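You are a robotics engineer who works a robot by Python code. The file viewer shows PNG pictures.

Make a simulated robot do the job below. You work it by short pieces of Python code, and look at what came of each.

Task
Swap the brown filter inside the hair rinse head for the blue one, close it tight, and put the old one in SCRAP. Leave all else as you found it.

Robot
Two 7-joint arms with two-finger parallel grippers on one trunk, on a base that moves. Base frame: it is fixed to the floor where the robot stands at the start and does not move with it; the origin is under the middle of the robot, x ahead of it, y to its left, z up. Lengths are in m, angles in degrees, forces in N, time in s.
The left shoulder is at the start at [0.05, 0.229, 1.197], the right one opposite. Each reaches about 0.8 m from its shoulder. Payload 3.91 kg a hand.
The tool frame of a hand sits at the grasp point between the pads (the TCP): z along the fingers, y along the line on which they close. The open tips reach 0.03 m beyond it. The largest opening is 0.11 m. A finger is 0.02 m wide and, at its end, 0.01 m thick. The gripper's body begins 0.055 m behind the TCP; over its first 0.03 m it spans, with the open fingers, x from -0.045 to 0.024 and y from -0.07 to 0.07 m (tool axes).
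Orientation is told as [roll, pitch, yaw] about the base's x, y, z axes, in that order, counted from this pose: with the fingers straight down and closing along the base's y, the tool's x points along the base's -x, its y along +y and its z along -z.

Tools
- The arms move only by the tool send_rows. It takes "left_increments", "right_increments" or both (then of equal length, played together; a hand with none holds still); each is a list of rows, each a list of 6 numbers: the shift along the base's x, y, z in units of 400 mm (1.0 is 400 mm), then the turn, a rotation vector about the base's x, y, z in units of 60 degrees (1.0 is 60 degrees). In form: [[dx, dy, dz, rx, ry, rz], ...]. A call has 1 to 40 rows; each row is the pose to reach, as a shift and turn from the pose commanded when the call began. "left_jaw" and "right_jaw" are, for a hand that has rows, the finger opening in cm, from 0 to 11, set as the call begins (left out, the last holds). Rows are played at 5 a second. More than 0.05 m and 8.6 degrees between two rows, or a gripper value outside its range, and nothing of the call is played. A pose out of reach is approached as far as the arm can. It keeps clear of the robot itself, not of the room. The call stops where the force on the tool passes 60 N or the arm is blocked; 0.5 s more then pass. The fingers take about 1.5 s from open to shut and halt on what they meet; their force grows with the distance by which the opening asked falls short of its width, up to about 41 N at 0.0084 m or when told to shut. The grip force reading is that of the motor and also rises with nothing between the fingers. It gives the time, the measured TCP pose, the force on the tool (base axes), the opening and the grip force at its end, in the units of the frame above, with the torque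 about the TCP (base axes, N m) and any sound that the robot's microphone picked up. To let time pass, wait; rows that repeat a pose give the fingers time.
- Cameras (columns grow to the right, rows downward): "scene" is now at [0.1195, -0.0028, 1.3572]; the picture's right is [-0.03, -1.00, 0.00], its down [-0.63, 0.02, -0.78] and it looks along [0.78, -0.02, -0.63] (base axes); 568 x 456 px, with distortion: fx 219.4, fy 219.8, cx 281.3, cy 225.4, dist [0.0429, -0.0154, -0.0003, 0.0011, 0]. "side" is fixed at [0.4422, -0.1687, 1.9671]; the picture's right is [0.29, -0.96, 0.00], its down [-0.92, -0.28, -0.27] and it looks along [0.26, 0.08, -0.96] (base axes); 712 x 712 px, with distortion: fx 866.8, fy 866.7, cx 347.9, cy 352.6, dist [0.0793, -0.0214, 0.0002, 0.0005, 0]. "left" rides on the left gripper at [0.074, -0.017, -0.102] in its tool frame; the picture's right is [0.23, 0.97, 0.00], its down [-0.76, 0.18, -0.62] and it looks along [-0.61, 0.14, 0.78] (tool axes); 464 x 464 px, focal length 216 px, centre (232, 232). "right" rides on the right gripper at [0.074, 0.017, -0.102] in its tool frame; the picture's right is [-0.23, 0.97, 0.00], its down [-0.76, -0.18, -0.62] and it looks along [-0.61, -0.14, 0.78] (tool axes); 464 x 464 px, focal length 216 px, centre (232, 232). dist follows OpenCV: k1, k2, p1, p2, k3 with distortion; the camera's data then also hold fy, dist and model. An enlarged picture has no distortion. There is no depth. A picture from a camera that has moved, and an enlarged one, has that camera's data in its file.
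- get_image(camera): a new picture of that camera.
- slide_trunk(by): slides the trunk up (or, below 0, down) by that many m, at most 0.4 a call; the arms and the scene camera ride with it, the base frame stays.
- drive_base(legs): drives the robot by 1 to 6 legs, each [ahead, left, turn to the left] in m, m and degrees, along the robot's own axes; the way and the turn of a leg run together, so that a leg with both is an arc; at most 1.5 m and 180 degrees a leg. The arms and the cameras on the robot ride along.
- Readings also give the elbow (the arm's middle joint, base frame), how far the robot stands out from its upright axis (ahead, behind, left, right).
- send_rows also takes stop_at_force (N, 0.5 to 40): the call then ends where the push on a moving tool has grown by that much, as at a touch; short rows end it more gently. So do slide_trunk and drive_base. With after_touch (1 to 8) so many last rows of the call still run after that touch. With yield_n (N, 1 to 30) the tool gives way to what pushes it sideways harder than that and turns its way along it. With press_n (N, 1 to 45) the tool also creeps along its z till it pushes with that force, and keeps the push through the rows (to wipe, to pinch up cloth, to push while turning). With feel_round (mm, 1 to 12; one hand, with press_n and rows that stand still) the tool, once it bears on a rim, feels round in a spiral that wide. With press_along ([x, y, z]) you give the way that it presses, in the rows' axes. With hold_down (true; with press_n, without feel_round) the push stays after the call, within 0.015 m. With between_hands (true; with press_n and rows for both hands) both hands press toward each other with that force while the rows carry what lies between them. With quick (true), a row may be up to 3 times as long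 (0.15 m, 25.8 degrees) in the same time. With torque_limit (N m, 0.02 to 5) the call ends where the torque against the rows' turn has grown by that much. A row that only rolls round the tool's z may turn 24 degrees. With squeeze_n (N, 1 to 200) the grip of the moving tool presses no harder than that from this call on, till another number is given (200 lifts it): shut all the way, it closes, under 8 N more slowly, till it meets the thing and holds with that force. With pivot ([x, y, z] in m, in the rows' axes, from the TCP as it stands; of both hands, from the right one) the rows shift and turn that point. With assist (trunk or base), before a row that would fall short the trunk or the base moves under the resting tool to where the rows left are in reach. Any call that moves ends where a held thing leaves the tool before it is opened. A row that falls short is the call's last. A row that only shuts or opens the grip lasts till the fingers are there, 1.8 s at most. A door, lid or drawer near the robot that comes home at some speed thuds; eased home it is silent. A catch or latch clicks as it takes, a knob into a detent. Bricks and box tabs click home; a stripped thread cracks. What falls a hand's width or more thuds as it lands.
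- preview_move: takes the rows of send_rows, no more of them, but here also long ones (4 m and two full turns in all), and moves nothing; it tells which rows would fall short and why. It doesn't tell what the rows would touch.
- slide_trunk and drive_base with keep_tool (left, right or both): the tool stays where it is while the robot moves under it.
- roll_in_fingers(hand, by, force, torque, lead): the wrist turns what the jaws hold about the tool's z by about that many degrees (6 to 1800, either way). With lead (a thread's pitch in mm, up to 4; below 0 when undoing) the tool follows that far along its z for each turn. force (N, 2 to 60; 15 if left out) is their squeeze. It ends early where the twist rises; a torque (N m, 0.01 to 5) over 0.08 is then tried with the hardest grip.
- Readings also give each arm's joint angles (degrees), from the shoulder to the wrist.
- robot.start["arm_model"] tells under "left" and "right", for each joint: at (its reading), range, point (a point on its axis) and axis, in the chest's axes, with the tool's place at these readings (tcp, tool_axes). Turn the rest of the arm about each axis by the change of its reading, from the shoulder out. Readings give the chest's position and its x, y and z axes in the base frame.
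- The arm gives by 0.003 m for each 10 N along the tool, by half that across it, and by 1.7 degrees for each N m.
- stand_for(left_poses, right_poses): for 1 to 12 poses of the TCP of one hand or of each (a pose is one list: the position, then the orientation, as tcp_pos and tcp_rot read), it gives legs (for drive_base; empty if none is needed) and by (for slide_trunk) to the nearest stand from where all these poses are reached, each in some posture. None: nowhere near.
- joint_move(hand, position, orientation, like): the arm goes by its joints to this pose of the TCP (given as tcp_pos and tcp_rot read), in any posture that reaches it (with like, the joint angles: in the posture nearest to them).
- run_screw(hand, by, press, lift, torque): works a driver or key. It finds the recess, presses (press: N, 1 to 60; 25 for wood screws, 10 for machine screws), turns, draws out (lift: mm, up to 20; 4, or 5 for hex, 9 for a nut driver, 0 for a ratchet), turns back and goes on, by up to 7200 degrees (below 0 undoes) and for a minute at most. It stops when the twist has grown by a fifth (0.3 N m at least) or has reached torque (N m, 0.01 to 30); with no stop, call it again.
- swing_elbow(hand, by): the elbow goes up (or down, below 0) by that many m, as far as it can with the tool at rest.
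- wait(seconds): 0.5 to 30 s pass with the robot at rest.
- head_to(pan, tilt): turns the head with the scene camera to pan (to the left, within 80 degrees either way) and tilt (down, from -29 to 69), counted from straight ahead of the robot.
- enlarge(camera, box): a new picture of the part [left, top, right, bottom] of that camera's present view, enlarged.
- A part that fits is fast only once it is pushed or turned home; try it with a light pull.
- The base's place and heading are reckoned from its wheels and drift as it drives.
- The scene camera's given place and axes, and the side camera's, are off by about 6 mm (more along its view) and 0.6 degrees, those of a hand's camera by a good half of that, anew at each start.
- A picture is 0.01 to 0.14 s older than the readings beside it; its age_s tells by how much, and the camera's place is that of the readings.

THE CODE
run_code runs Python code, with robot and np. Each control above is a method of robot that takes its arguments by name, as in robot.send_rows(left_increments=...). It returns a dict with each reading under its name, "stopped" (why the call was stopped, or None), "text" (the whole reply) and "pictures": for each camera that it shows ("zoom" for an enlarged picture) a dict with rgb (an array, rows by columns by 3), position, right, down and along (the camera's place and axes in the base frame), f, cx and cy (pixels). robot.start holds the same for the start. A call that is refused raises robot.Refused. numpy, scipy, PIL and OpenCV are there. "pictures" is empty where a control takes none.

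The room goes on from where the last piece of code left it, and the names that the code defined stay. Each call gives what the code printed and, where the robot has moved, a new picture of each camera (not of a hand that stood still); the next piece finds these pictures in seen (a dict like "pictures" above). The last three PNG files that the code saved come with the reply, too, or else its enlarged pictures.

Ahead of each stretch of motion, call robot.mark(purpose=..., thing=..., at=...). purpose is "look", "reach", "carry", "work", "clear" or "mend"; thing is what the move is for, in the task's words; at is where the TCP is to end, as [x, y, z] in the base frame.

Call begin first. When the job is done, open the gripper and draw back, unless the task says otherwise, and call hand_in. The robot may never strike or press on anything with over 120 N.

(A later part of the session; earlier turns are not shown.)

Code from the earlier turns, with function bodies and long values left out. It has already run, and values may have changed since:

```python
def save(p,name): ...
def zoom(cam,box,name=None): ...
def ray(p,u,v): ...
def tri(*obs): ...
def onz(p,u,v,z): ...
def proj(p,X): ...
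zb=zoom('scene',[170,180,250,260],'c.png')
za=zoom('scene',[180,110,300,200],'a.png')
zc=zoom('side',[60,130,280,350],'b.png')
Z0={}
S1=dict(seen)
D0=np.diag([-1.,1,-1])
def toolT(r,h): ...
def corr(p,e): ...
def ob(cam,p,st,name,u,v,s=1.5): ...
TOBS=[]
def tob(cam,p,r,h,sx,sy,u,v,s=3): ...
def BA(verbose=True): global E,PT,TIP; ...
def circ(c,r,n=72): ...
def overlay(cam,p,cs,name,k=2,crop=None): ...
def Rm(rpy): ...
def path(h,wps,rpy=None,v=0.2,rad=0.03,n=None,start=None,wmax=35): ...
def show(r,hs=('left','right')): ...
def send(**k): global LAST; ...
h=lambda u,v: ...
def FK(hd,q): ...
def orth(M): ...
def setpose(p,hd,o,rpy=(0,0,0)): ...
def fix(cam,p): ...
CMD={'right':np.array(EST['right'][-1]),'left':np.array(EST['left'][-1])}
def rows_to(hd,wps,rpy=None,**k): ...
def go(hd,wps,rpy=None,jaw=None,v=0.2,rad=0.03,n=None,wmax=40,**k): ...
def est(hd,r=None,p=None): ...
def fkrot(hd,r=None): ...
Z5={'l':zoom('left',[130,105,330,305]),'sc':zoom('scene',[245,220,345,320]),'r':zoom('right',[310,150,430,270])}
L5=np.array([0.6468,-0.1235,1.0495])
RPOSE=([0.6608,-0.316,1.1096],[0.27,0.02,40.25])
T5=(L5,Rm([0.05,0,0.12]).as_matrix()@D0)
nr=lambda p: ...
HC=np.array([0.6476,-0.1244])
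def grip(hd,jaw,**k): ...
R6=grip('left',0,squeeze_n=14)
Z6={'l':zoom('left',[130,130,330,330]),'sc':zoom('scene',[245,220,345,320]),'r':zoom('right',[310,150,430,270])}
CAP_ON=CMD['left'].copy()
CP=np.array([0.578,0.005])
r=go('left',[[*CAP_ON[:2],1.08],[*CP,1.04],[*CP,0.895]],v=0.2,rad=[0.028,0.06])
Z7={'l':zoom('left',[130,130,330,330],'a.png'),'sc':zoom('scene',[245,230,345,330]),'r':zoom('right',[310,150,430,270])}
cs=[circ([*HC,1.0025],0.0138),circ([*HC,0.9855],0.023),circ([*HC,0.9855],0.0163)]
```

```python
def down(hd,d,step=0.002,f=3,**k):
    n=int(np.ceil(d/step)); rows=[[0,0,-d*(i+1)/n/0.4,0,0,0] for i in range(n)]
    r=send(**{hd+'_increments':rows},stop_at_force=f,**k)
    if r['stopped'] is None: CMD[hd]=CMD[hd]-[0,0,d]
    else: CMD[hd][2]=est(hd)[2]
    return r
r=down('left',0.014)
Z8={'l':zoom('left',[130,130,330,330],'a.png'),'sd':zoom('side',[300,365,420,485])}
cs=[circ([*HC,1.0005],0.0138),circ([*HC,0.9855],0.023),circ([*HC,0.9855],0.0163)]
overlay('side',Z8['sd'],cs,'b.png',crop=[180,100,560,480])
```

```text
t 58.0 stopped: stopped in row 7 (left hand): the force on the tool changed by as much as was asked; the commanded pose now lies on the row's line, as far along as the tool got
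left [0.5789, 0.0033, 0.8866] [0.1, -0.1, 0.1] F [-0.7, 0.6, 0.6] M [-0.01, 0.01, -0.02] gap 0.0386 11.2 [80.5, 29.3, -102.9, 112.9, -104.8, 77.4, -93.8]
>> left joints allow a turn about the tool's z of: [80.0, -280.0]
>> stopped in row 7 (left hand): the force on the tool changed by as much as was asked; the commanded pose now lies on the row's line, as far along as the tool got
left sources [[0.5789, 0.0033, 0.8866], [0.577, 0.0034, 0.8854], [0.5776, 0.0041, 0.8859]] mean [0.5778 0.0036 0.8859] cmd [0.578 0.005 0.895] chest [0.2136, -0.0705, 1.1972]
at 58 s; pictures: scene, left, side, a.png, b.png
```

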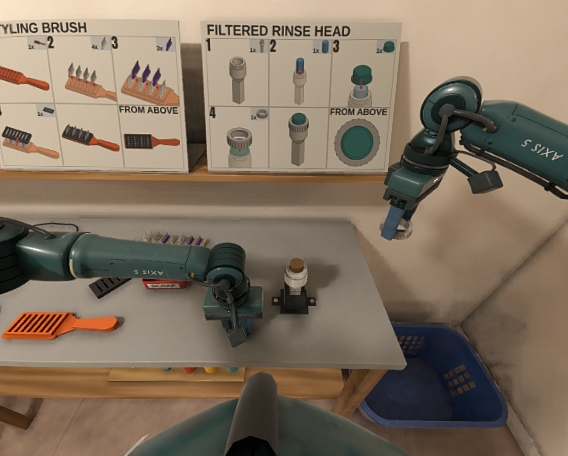

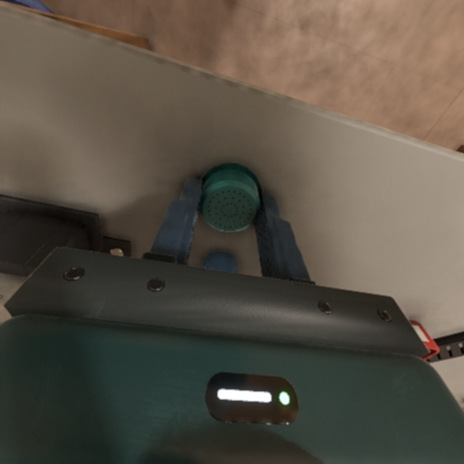

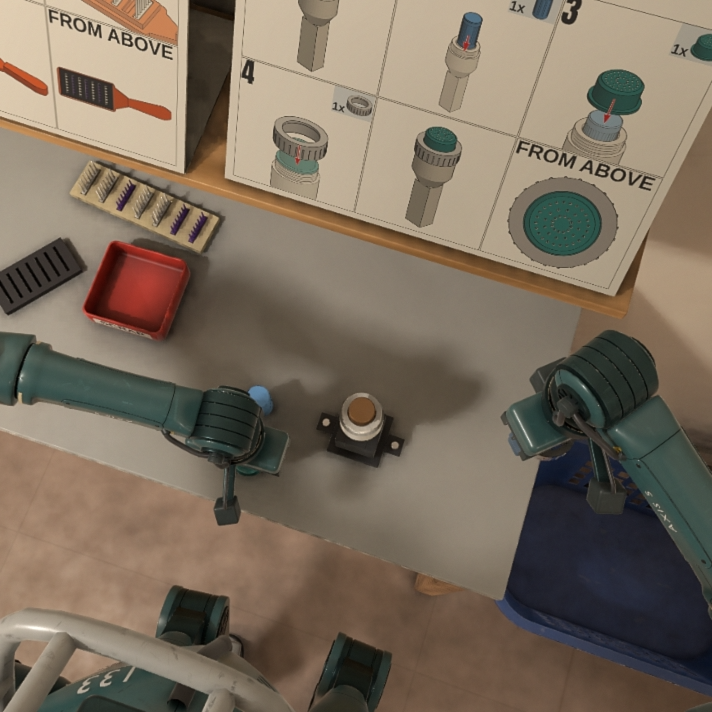

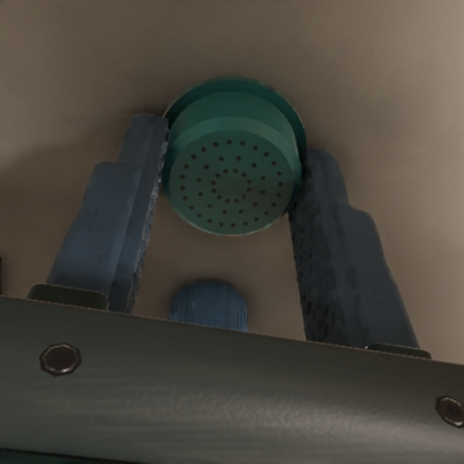

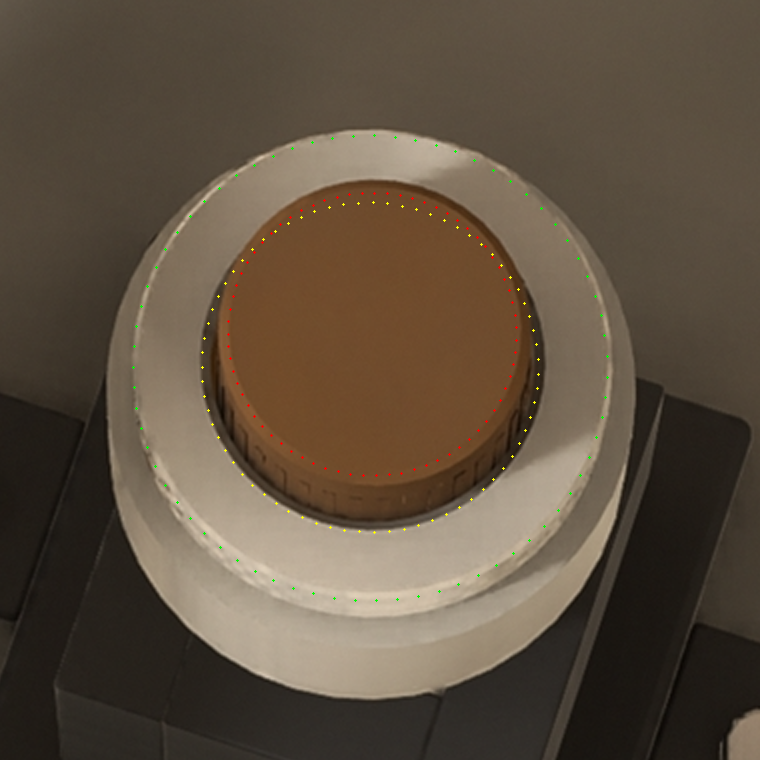

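```python
CMD['left']=np.array([0.578,0.0042,0.8859]); CAP_T=CMD['left'].copy()
HF=np.array([0.648,-0.1245])
robot.mark(purpose='clear',thing='spray cap of the rinse head',at=list(CAP_T))
grip('left',5.0)
robot.mark(purpose='reach',thing='brown filter',at=[*HF,1.018])
r=go('left',[[*CAP_T[:2],1.04],[*HF,1.075],[*HF,1.018]],v=0.2,rad=[0.06,0.03])
Z9={'l':zoom('left',[150,130,310,290]),'sc':zoom('scene',[245,230,345,330]),'r':zoom('right',[310,150,430,270])}
e=est('left',r,Z9['l'])
setpose(Z9['l'],'left',e);setpose(Z9['r'],'right',*RPOSE)
cs=[circ([*HF,1.0005],0.0138),circ([*HF,0.9855],0.023),circ([*HF,0.9855],0.0162)]
overlay('left',Z9['l'],cs,'a.png');overlay('scene',Z9['sc'],cs,'b.png')
```

```text
t 58.5 stopped: None
left [0.5797, 0.0043, 0.8868] [0.1, -0.1, 0.0] F [0.3, -0.1, -0.6] M [0.0, -0.01, 0.02] gap 0.0504 0.2 [80.5, 29.5, -102.9, 113.0, -104.8, 77.4, -93.9]
>> left_mean force: [-0.24, 0.1, -0.1]
>> right_mean force: [0.17, 0.29, -0.19]
>> left joints allow a turn about the tool's z of: [80.0, -280.0]
t 61.7 stopped: None
left [0.6485, -0.1227, 1.0186] [0.1, -0.1, 0.1] F [0.0, 0.3, 0.0] M [0.02, -0.02, 0.0] gap 0.0504 0.0 [93.1, 5.4, -91.8, 85.2, -86.8, 88.9, -100.3]
>> left joints allow a turn about the tool's z of: [70.0, -270.0]
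left sources [[0.6485, -0.1227, 1.0186], [0.6466, -0.124, 1.0193], [0.6469, -0.123, 1.0185]] mean [ 0.6473 -0.1232  1.0188] cmd [ 0.648  -0.1245  1.018 ] chest [0.2136, -0.0705, 1.1977]
at 62 s; pictures: scene, left, side, a.png, b.png
```

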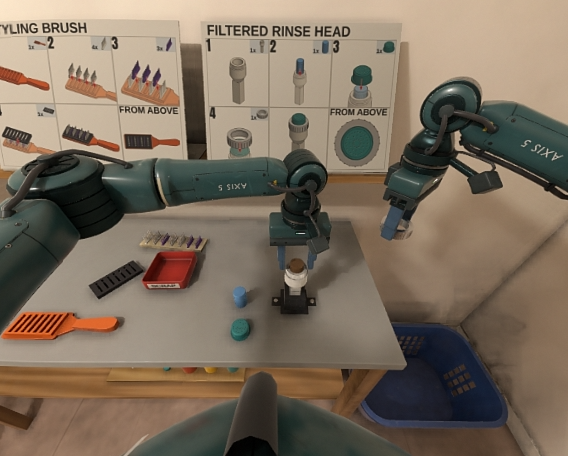

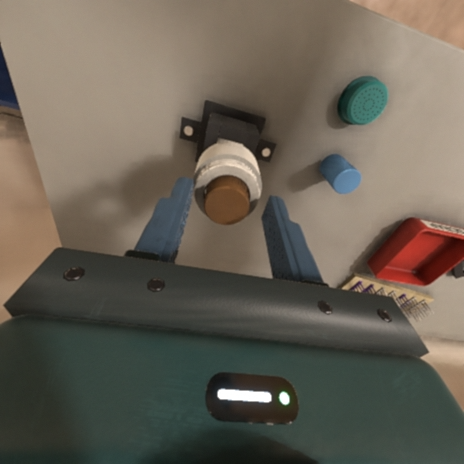

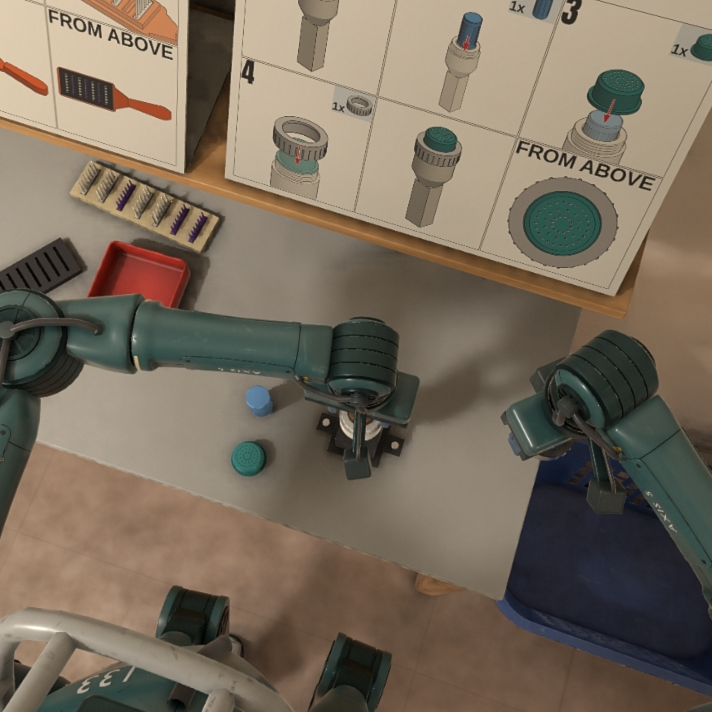

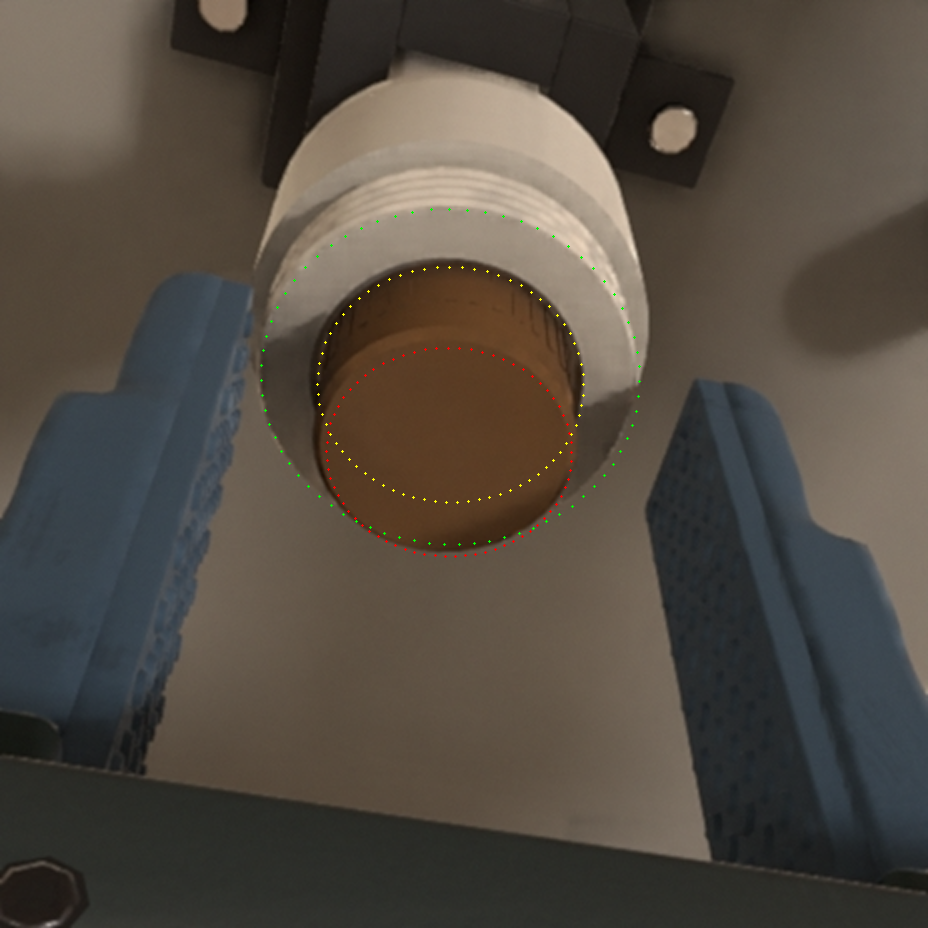

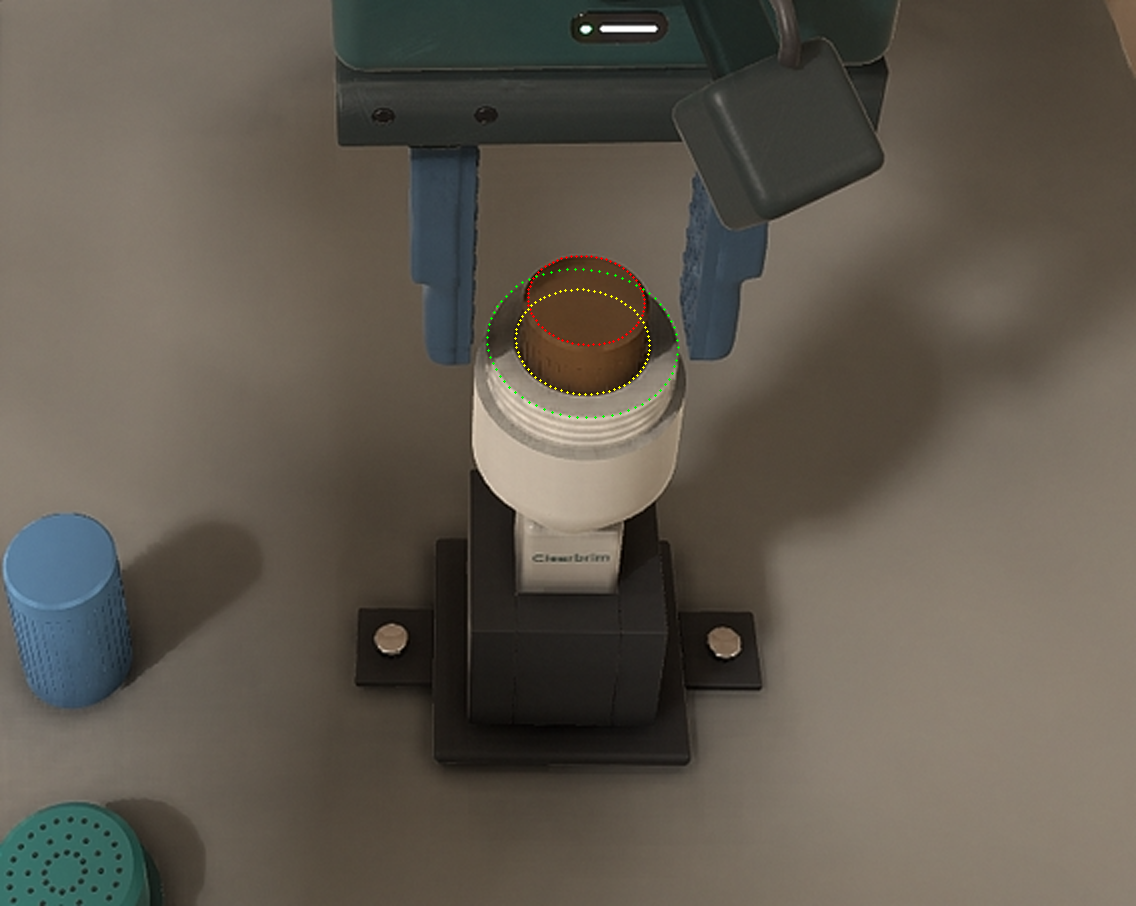

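```python
r=send(left_increments=[[0,-0.0008/0.4,-0.0005/0.4,0,0,0]]*2,left_jaw=0,squeeze_n=14)
Z10={'l':zoom('left',[150,130,310,290],'a.png')}
e=est('left',r,Z10['l'])
sd=corr(zc,E['side'])
print('bin',[onz(sd,u,v,0.889) for u,v in[(72,585),(170,354),(412,422),(324,666)]])
def plane(p,a,b):
    o,d1=ray(p,*a);_,d2=ray(p,*b);n=np.cross(d1,d2);return n,n@o
zsh=zoom('scene',[100,140,220,220],'b.png')
print({k:v for k,v in zsh.items() if k!='rgb'})
```

```text
t 63.9 stopped: None
left [0.6477, -0.1251, 1.0181] [0.1, -0.1, 0.1] F [0.2, 0.2, 0.2] M [-0.01, 0.02, 0.01] gap 0.0289 11.0 [93.1, 5.2, -91.8, 85.0, -86.8, 88.8, -100.3]
>> left joints allow a turn about the tool's z of: [70.0, -270.0]
left sources [[0.6477, -0.1251, 1.0181], [0.6474, -0.1261, 1.0186], [0.647, -0.1244, 1.0185]] mean [ 0.6474 -0.1252  1.0184] cmd [ 0.648  -0.1245  1.018 ] chest [0.2136, -0.0705, 1.1977]
bin [array([0.6953, 0.2664, 0.889 ]), array([0.8007, 0.2642, 0.889 ]), array([0.8005, 0.1585, 0.889 ]), array([0.6918, 0.1575, 0.889 ])]
{'position': array([ 0.3338, -0.0738,  1.3583]), 'right': array([-0.0299, -0.9996,  0.    ]), 'down': array([-0.6291,  0.0188, -0.7771]), 'along': array([ 0.7768, -0.0232, -0.6294]), 'f': 1064.6, 'cx': 863.1, 'cy': 444.3, 'age_s': 0.104}
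at 64 s; pictures: scene, left, side, a.png, b.png
```

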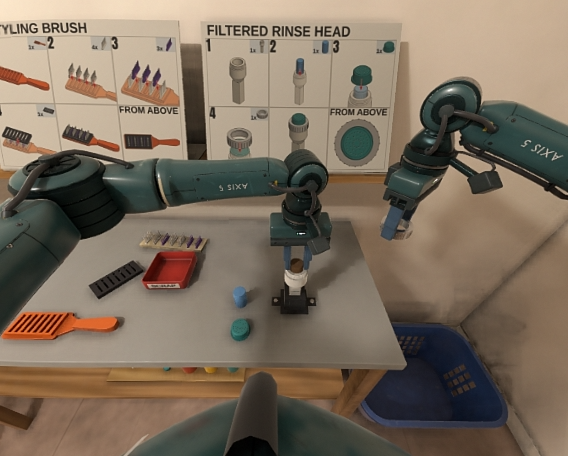

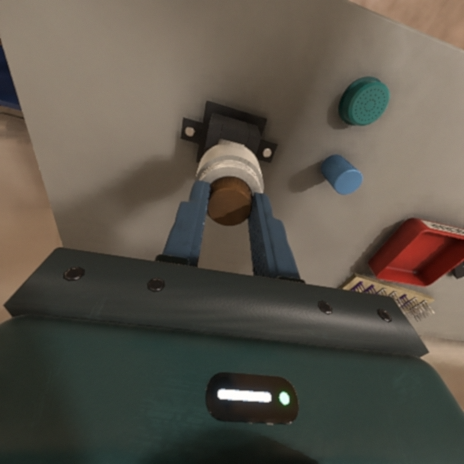

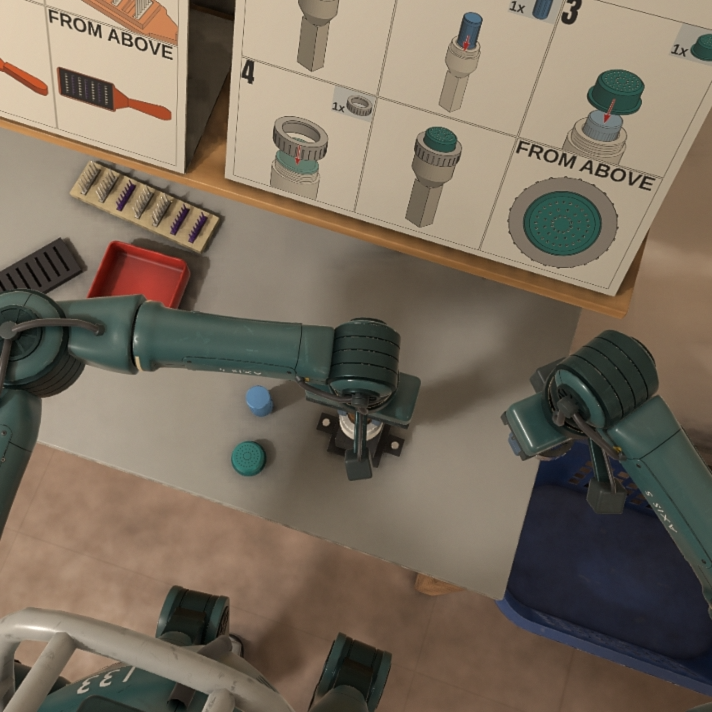

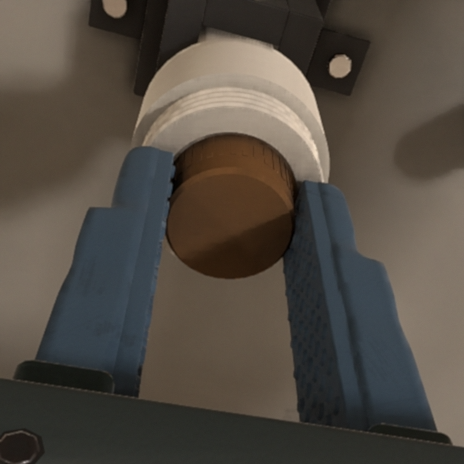

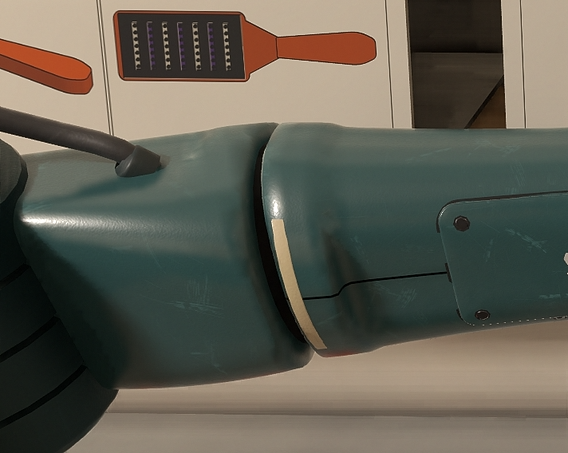

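```python
n1,d1=plane(sd,(0,55),(712,270))
for q,a,b in[(corr(S1['scene'],E['scene']),(100,178.5),(330,182)),(corr(za,E['scene']),(190,191),(568,196))]:
    n2,d2=plane(q,a,b)
    for y in(0.0,0.21): print(np.linalg.solve([n1,n2,[0,1,0]],[d1,d2,y]).round(3))
print(tri((corr(zb,E['scene']),181,270),(sd,72,585),(corr(fix('left',Z0['l_bin']) or Z0['l_bin'],E['left']),413,194)))
CMD['left']=np.array([0.6478,-0.1249,1.0181]); FIL_IN=CMD['left'].copy()
B=np.array([0.732,0.212])
wp=[[*FIL_IN[:2],1.10],[*B,1.02],[*B,0.932]]
ll=rows_to('left',wp,v=0.2,rad=[0.033,0.05]); print(len(ll),(np.array(ll)[:8,:3]*400).round(1))
print(robot.preview_move(left_increments=ll)['text'])
```

```text
[0.804 0.    1.113]
[0.81  0.21  1.114]
[0.805 0.    1.111]
[0.811 0.21  1.112]
(array([0.6966, 0.2719, 0.8815]), [0.0013, 0.0023, 0.002])
19 [[0.00e+00 0.00e+00 4.00e+00]
 [0.00e+00 0.00e+00 1.53e+01]
 [0.00e+00 0.00e+00 3.32e+01]
 [1.00e-01 6.00e-01 5.67e+01]
 [4.40e+00 1.77e+01 7.56e+01]
 [1.21e+01 4.84e+01 7.04e+01]
 [2.04e+01 8.17e+01 6.25e+01]
 [2.92e+01 1.17e+02 5.41e+01]]
every row is in reach
at 64 s; pictures: scene, side
```

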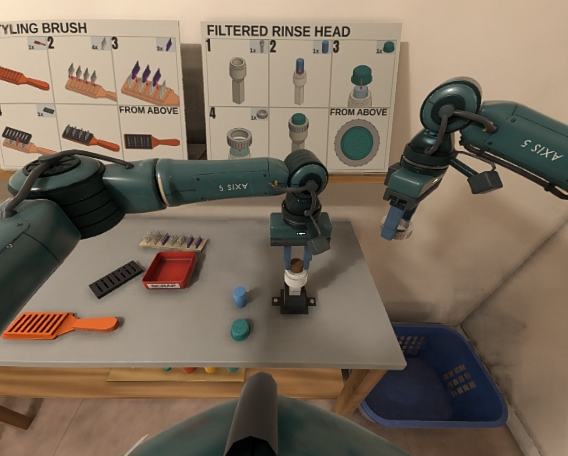

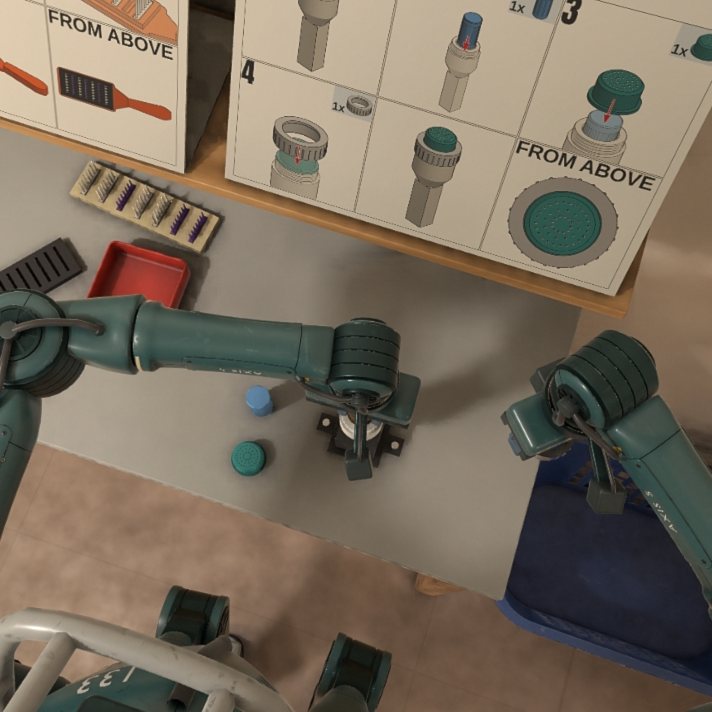

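```python
B=np.array([0.733,0.214])
robot.mark(purpose='carry',thing='brown filter',at=[*B,0.921])
r=go('left',[[*FIL_IN[:2],1.10],[*B,1.02],[*B,0.93]],n=23,rad=[0.03,0.05])
Z11={'l':zoom('left',[150,130,310,290],'a.png'),'sc':zoom('scene',[245,230,345,330]),'sd':zoom('side',[300,365,420,485]),'r':zoom('right',[310,150,430,270])}
cs=[circ([*HF,0.9855],0.023),circ([*HF,0.9855],0.0162)]
overlay('side',Z11['sd'],cs,'b.png',crop=[180,100,560,480]); zoom('scene',[110,200,230,320],'c.png');
```

```text
t 69.0 stopped: None
left [0.7323, 0.2146, 0.9316] [0.0, -0.1, 0.1] F [-0.6, 0.0, 0.4] M [0.02, 0.0, -0.01] gap 0.0289 11.5 [84.3, 48.1, -95.1, 84.6, -93.0, 80.3, -143.0]
>> left joints allow a turn about the tool's z of: [20.0, -310.0]
at 69 s; pictures: scene, left, side, a.png, b.png, c.png
```

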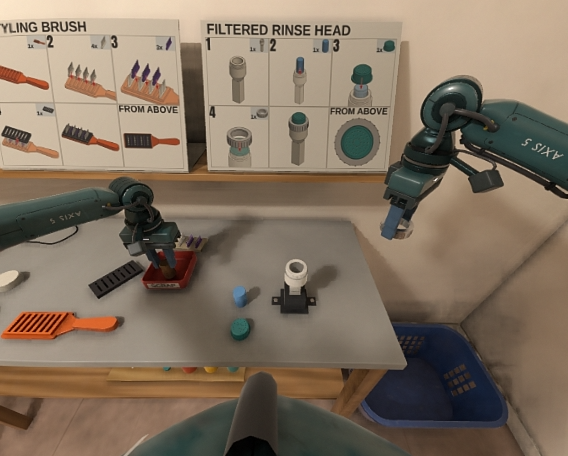

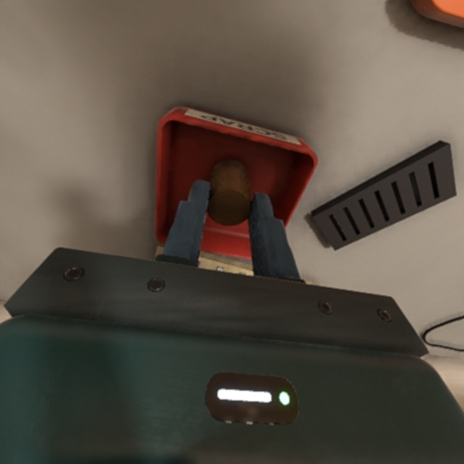

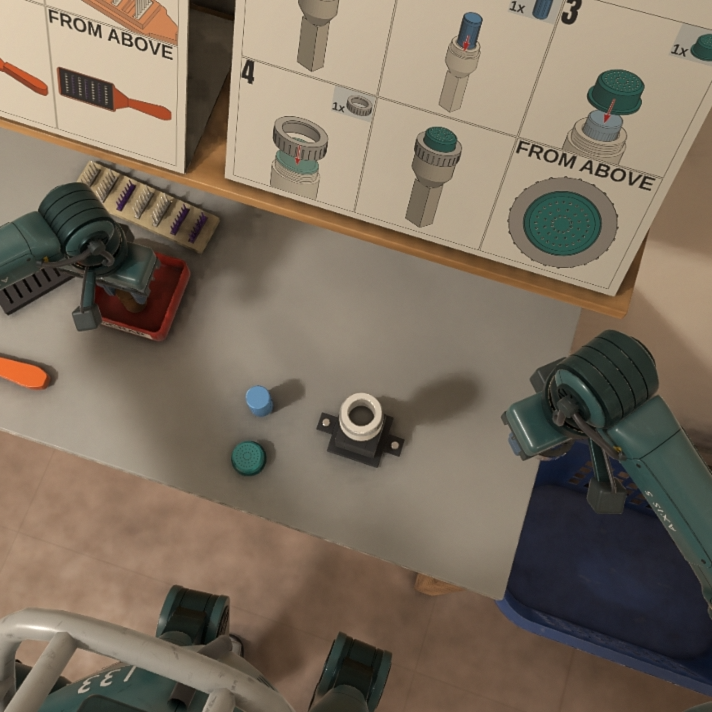

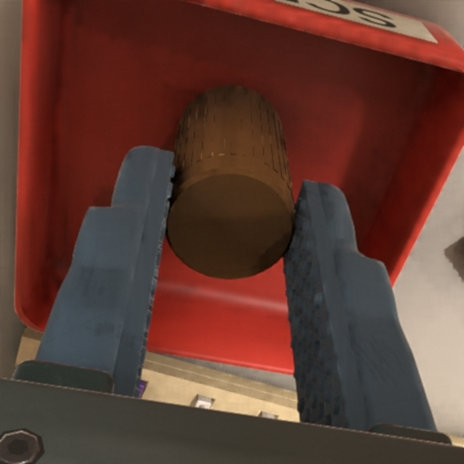

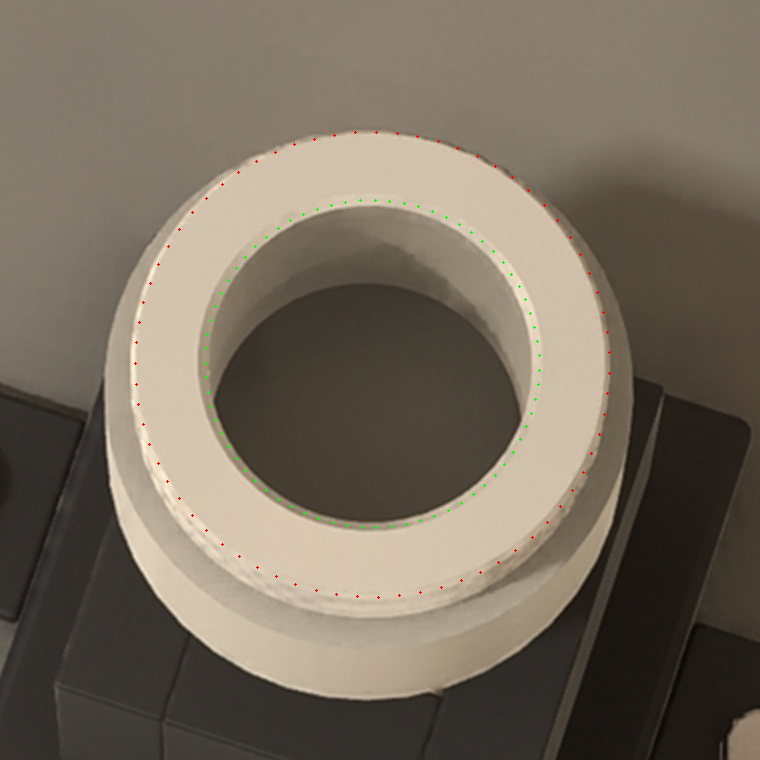

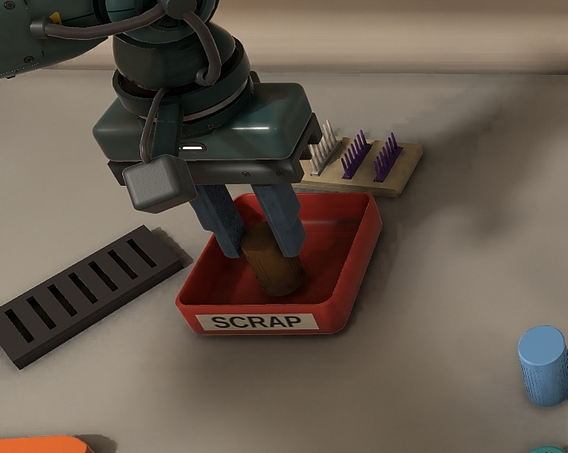

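```python
r=down('left',0.016,step=0.0025,f=2.5)
zoom('left',[150,130,310,290],'a.png');
```

```text
t 70.6 stopped: stopped in row 6 (left hand): the force on the tool changed by as much as was asked; the commanded pose now lies on the row's line, as far along as the tool got
left [0.7338, 0.2132, 0.9221] [0.1, -0.1, 0.1] F [0.0, 0.6, 0.1] M [0.01, 0.03, -0.04] gap 0.0289 11.2 [83.4, 47.7, -95.3, 84.1, -93.5, 79.5, -143.1]
>> left joints allow a turn about the tool's z of: [20.0, -310.0]
>> stopped in row 6 (left hand): the force on the tool changed by as much as was asked; the commanded pose now lies on the row's line, as far along as the tool got
left sources [[0.7338, 0.2132, 0.9221], [0.7328, 0.2136, 0.9236], [0.7342, 0.2135, 0.9222]] mean [0.7336 0.2134 0.9226] cmd [0.733 0.214 0.93 ] chest [0.2151, -0.0709, 1.1959]
at 71 s; pictures: scene, left, side, a.png
```

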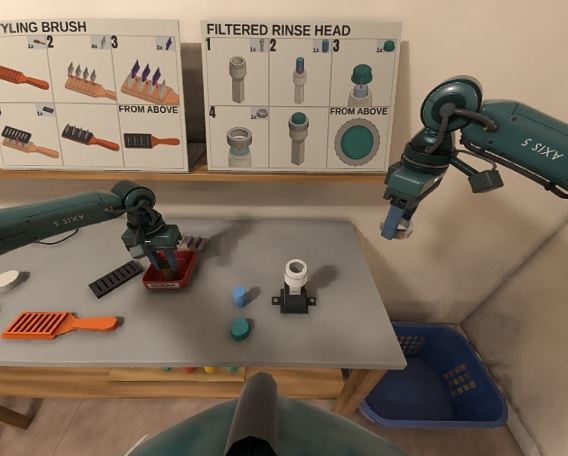

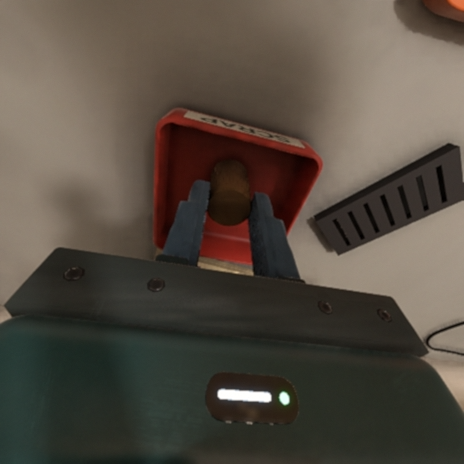

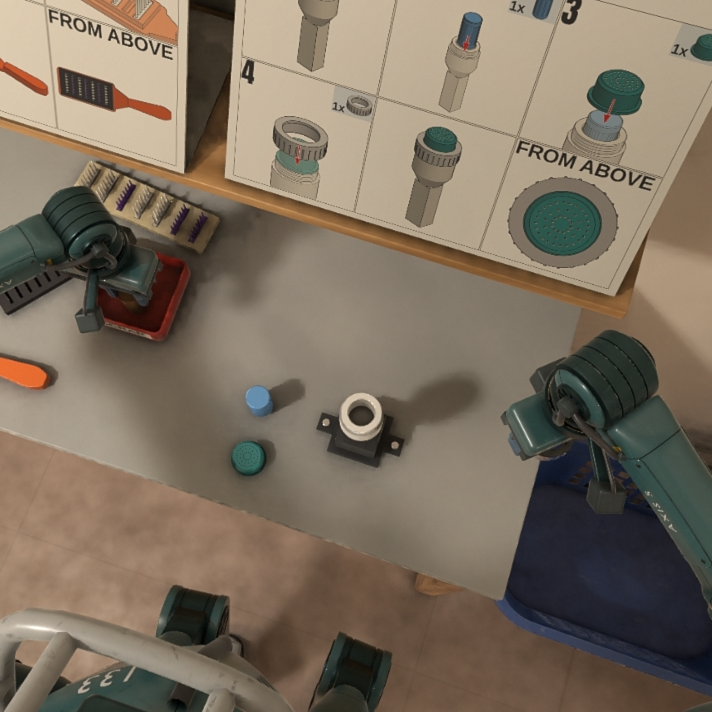

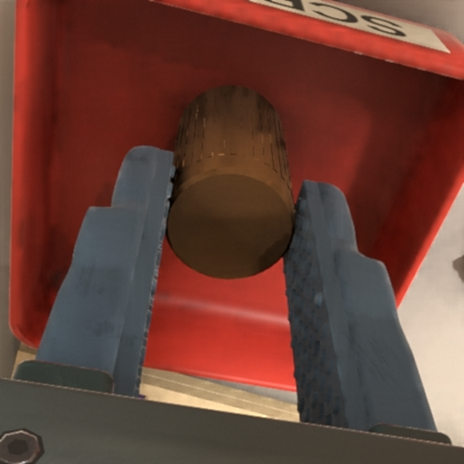

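```python
CMD['left']=np.array([0.7334,0.2136,0.9224])
BL=np.array([0.6476,0.0102])
robot.mark(purpose='clear',thing='brown filter',at=list(CMD['left']))
grip('left',4.6)
robot.mark(purpose='reach',thing='blue filter',at=[*BL,0.9185])
r=go('left',[[*CMD['left'][:2],0.985],[*BL,0.985],[*BL,0.9185]],v=0.2,rad=[0.035,0.035])
Z12={'l':zoom('left',[150,130,310,290])}
e=est('left',r,Z12['l'])
setpose(Z12['l'],'left',e)
cs=[circ([*BL,0.9005],0.0138),circ([*e[:2],0.9005],0.0138)]
overlay('left',Z12['l'],cs,'a.png'); zoom('scene',[130,230,270,350],'b.png');
```

```text
t 71.1 stopped: None
left [0.7338, 0.2133, 0.9221] [0.1, -0.1, 0.1] F [0.1, 0.6, 0.6] M [0.0, 0.01, 0.01] gap 0.046 0.1 [83.4, 47.7, -95.3, 84.1, -93.5, 79.5, -143.1]
>> left_mean force: [0.1, 0.15, -0.2]
>> right_mean force: [-0.1, 0.09, -0.04]
>> left joints allow a turn about the tool's z of: [20.0, -310.0]
t 74.0 stopped: None
left [0.6464, 0.0105, 0.9192] [0.1, -0.1, 0.1] F [0.3, -0.4, -0.4] M [-0.03, 0.0, 0.02] gap 0.046 0.0 [82.8, 28.5, -96.9, 100.9, -98.2, 81.2, -106.5]
>> left joints allow a turn about the tool's z of: [60.0, -280.0]
left sources [[0.6464, 0.0105, 0.9192], [0.6459, 0.0099, 0.9187], [0.6481, 0.0108, 0.9192]] mean [0.6468 0.0104 0.919 ] cmd [0.6476 0.0102 0.9185] chest [0.2157, -0.0712, 1.1961]
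at 74 s; pictures: scene, left, side, a.png, b.png
```

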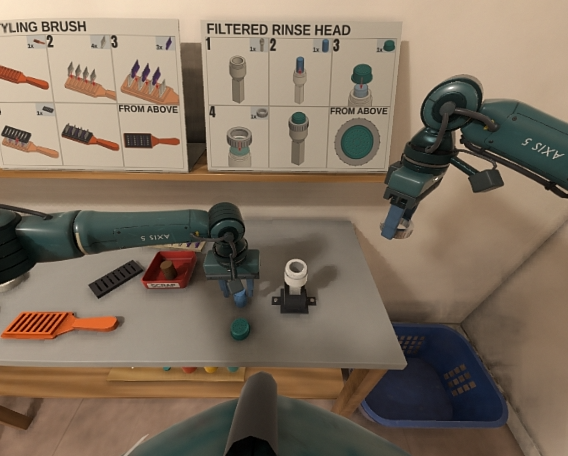

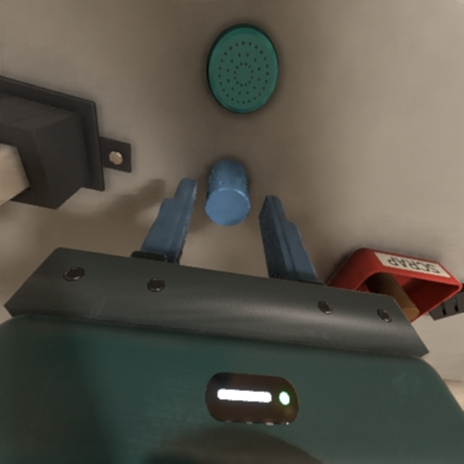

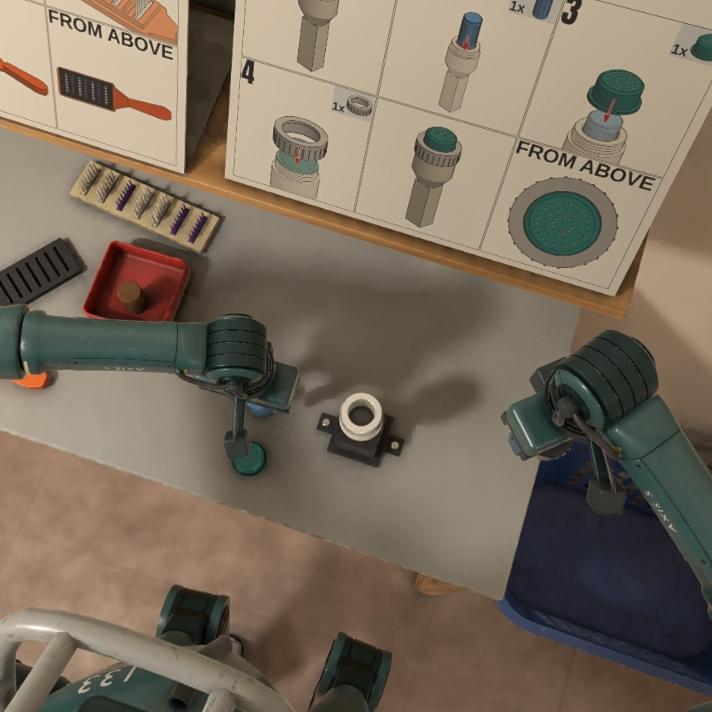

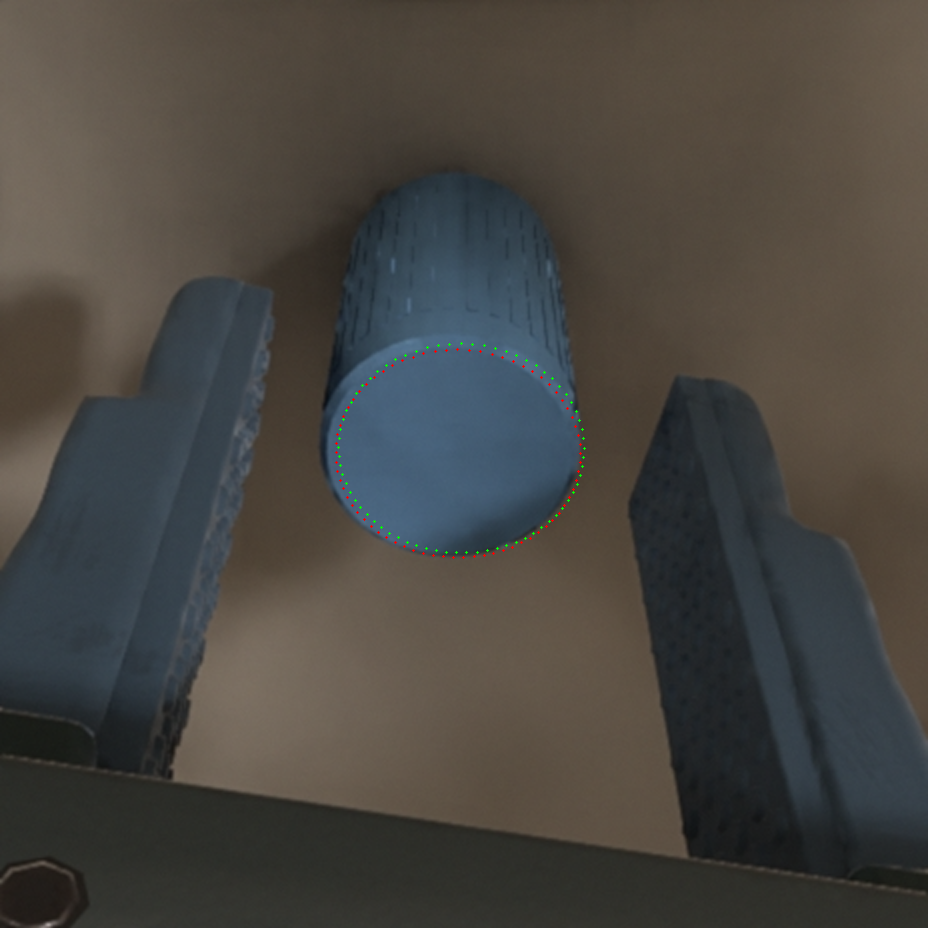

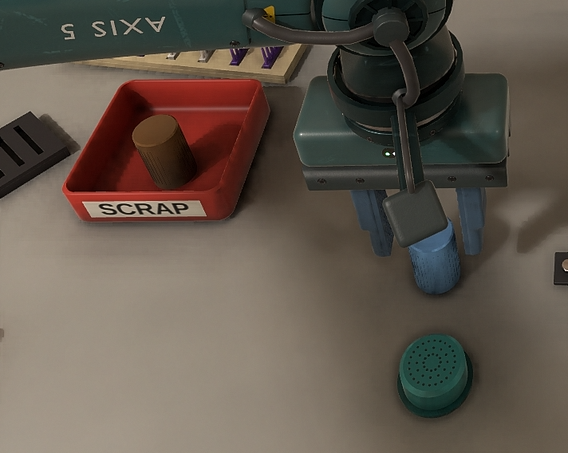

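```python
r=send(left_increments=[[0,-0.0004/0.4,0,0,0,0]],left_jaw=0,squeeze_n=14)
if r['left_finger_gap']>0.031: r=grip('left',0)
e=est('left',r)
assert 0.027<r['left_finger_gap']<0.031
CMD['left']=(e+np.array([0.6474,0.0097,0.9187]))/2
robot.mark(purpose='carry',thing='blue filter',at=list(FIL_IN))
r=go('left',[[*CMD['left'][:2],1.07],[*FIL_IN[:2],1.09],[*FIL_IN[:2],1.059]],v=0.17,rad=[0.06,0.02])
Z13={'l':zoom('left',[150,130,310,290]),'sc':zoom('scene',[245,220,345,320]),'r':zoom('right',[310,150,430,270])}
e=est('left',r,Z13['l'])
setpose(Z13['l'],'left',e); setpose(Z13['r'],'right',*RPOSE)
cs=[circ([*HF,0.9855],0.023),circ([*HF,0.9855],0.0166),circ(e-[0,0,0.018],0.0138),circ(e-[0,0,0.0668],0.015)]
overlay('left',Z13['l'],cs,'a.png');overlay('scene',Z13['sc'],cs,'b.png',k=4,crop=[190,80,400,300]);overlay('right',Z13['r'],cs,'c.png')
```

```text
t 75.7 stopped: None
left [0.6461, 0.0095, 0.9196] [0.1, -0.1, 0.1] F [-1.0, -0.2, 0.5] M [-0.03, 0.02, 0.01] gap 0.0287 11.7 [82.8, 28.4, -96.9, 101.1, -98.3, 81.2, -106.3]
>> left joints allow a turn about the tool's z of: [60.0, -280.0]
left sources [[0.6461, 0.0095, 0.9196], [0.6471, 0.0103, 0.9193], [0.6471, 0.0097, 0.9194]] mean [0.6468 0.0098 0.9194] cmd [0.6476 0.0102 0.9185] chest [0.2156, -0.0712, 1.1961]
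t 78.8 stopped: None
left [0.6481, -0.1237, 1.0579] [0.1, -0.1, 0.1] F [-0.2, 0.9, -0.4] M [-0.04, 0.01, -0.04] gap 0.0287 11.9 [96.2, 5.2, -88.2, 84.3, -84.2, 93.0, -100.6]
>> left joints allow a turn about the tool's z of: [70.0, -310.0]
left sources [[0.6481, -0.1237, 1.0579], [0.6474, -0.1234, 1.058], [0.6477, -0.124, 1.0584]] mean [ 0.6477 -0.1237  1.0581] cmd [ 0.6478 -0.1249  1.059 ] chest [0.2137, -0.0711, 1.1967]
at 79 s; pictures: scene, left, side, a.png, b.png, c.png
```

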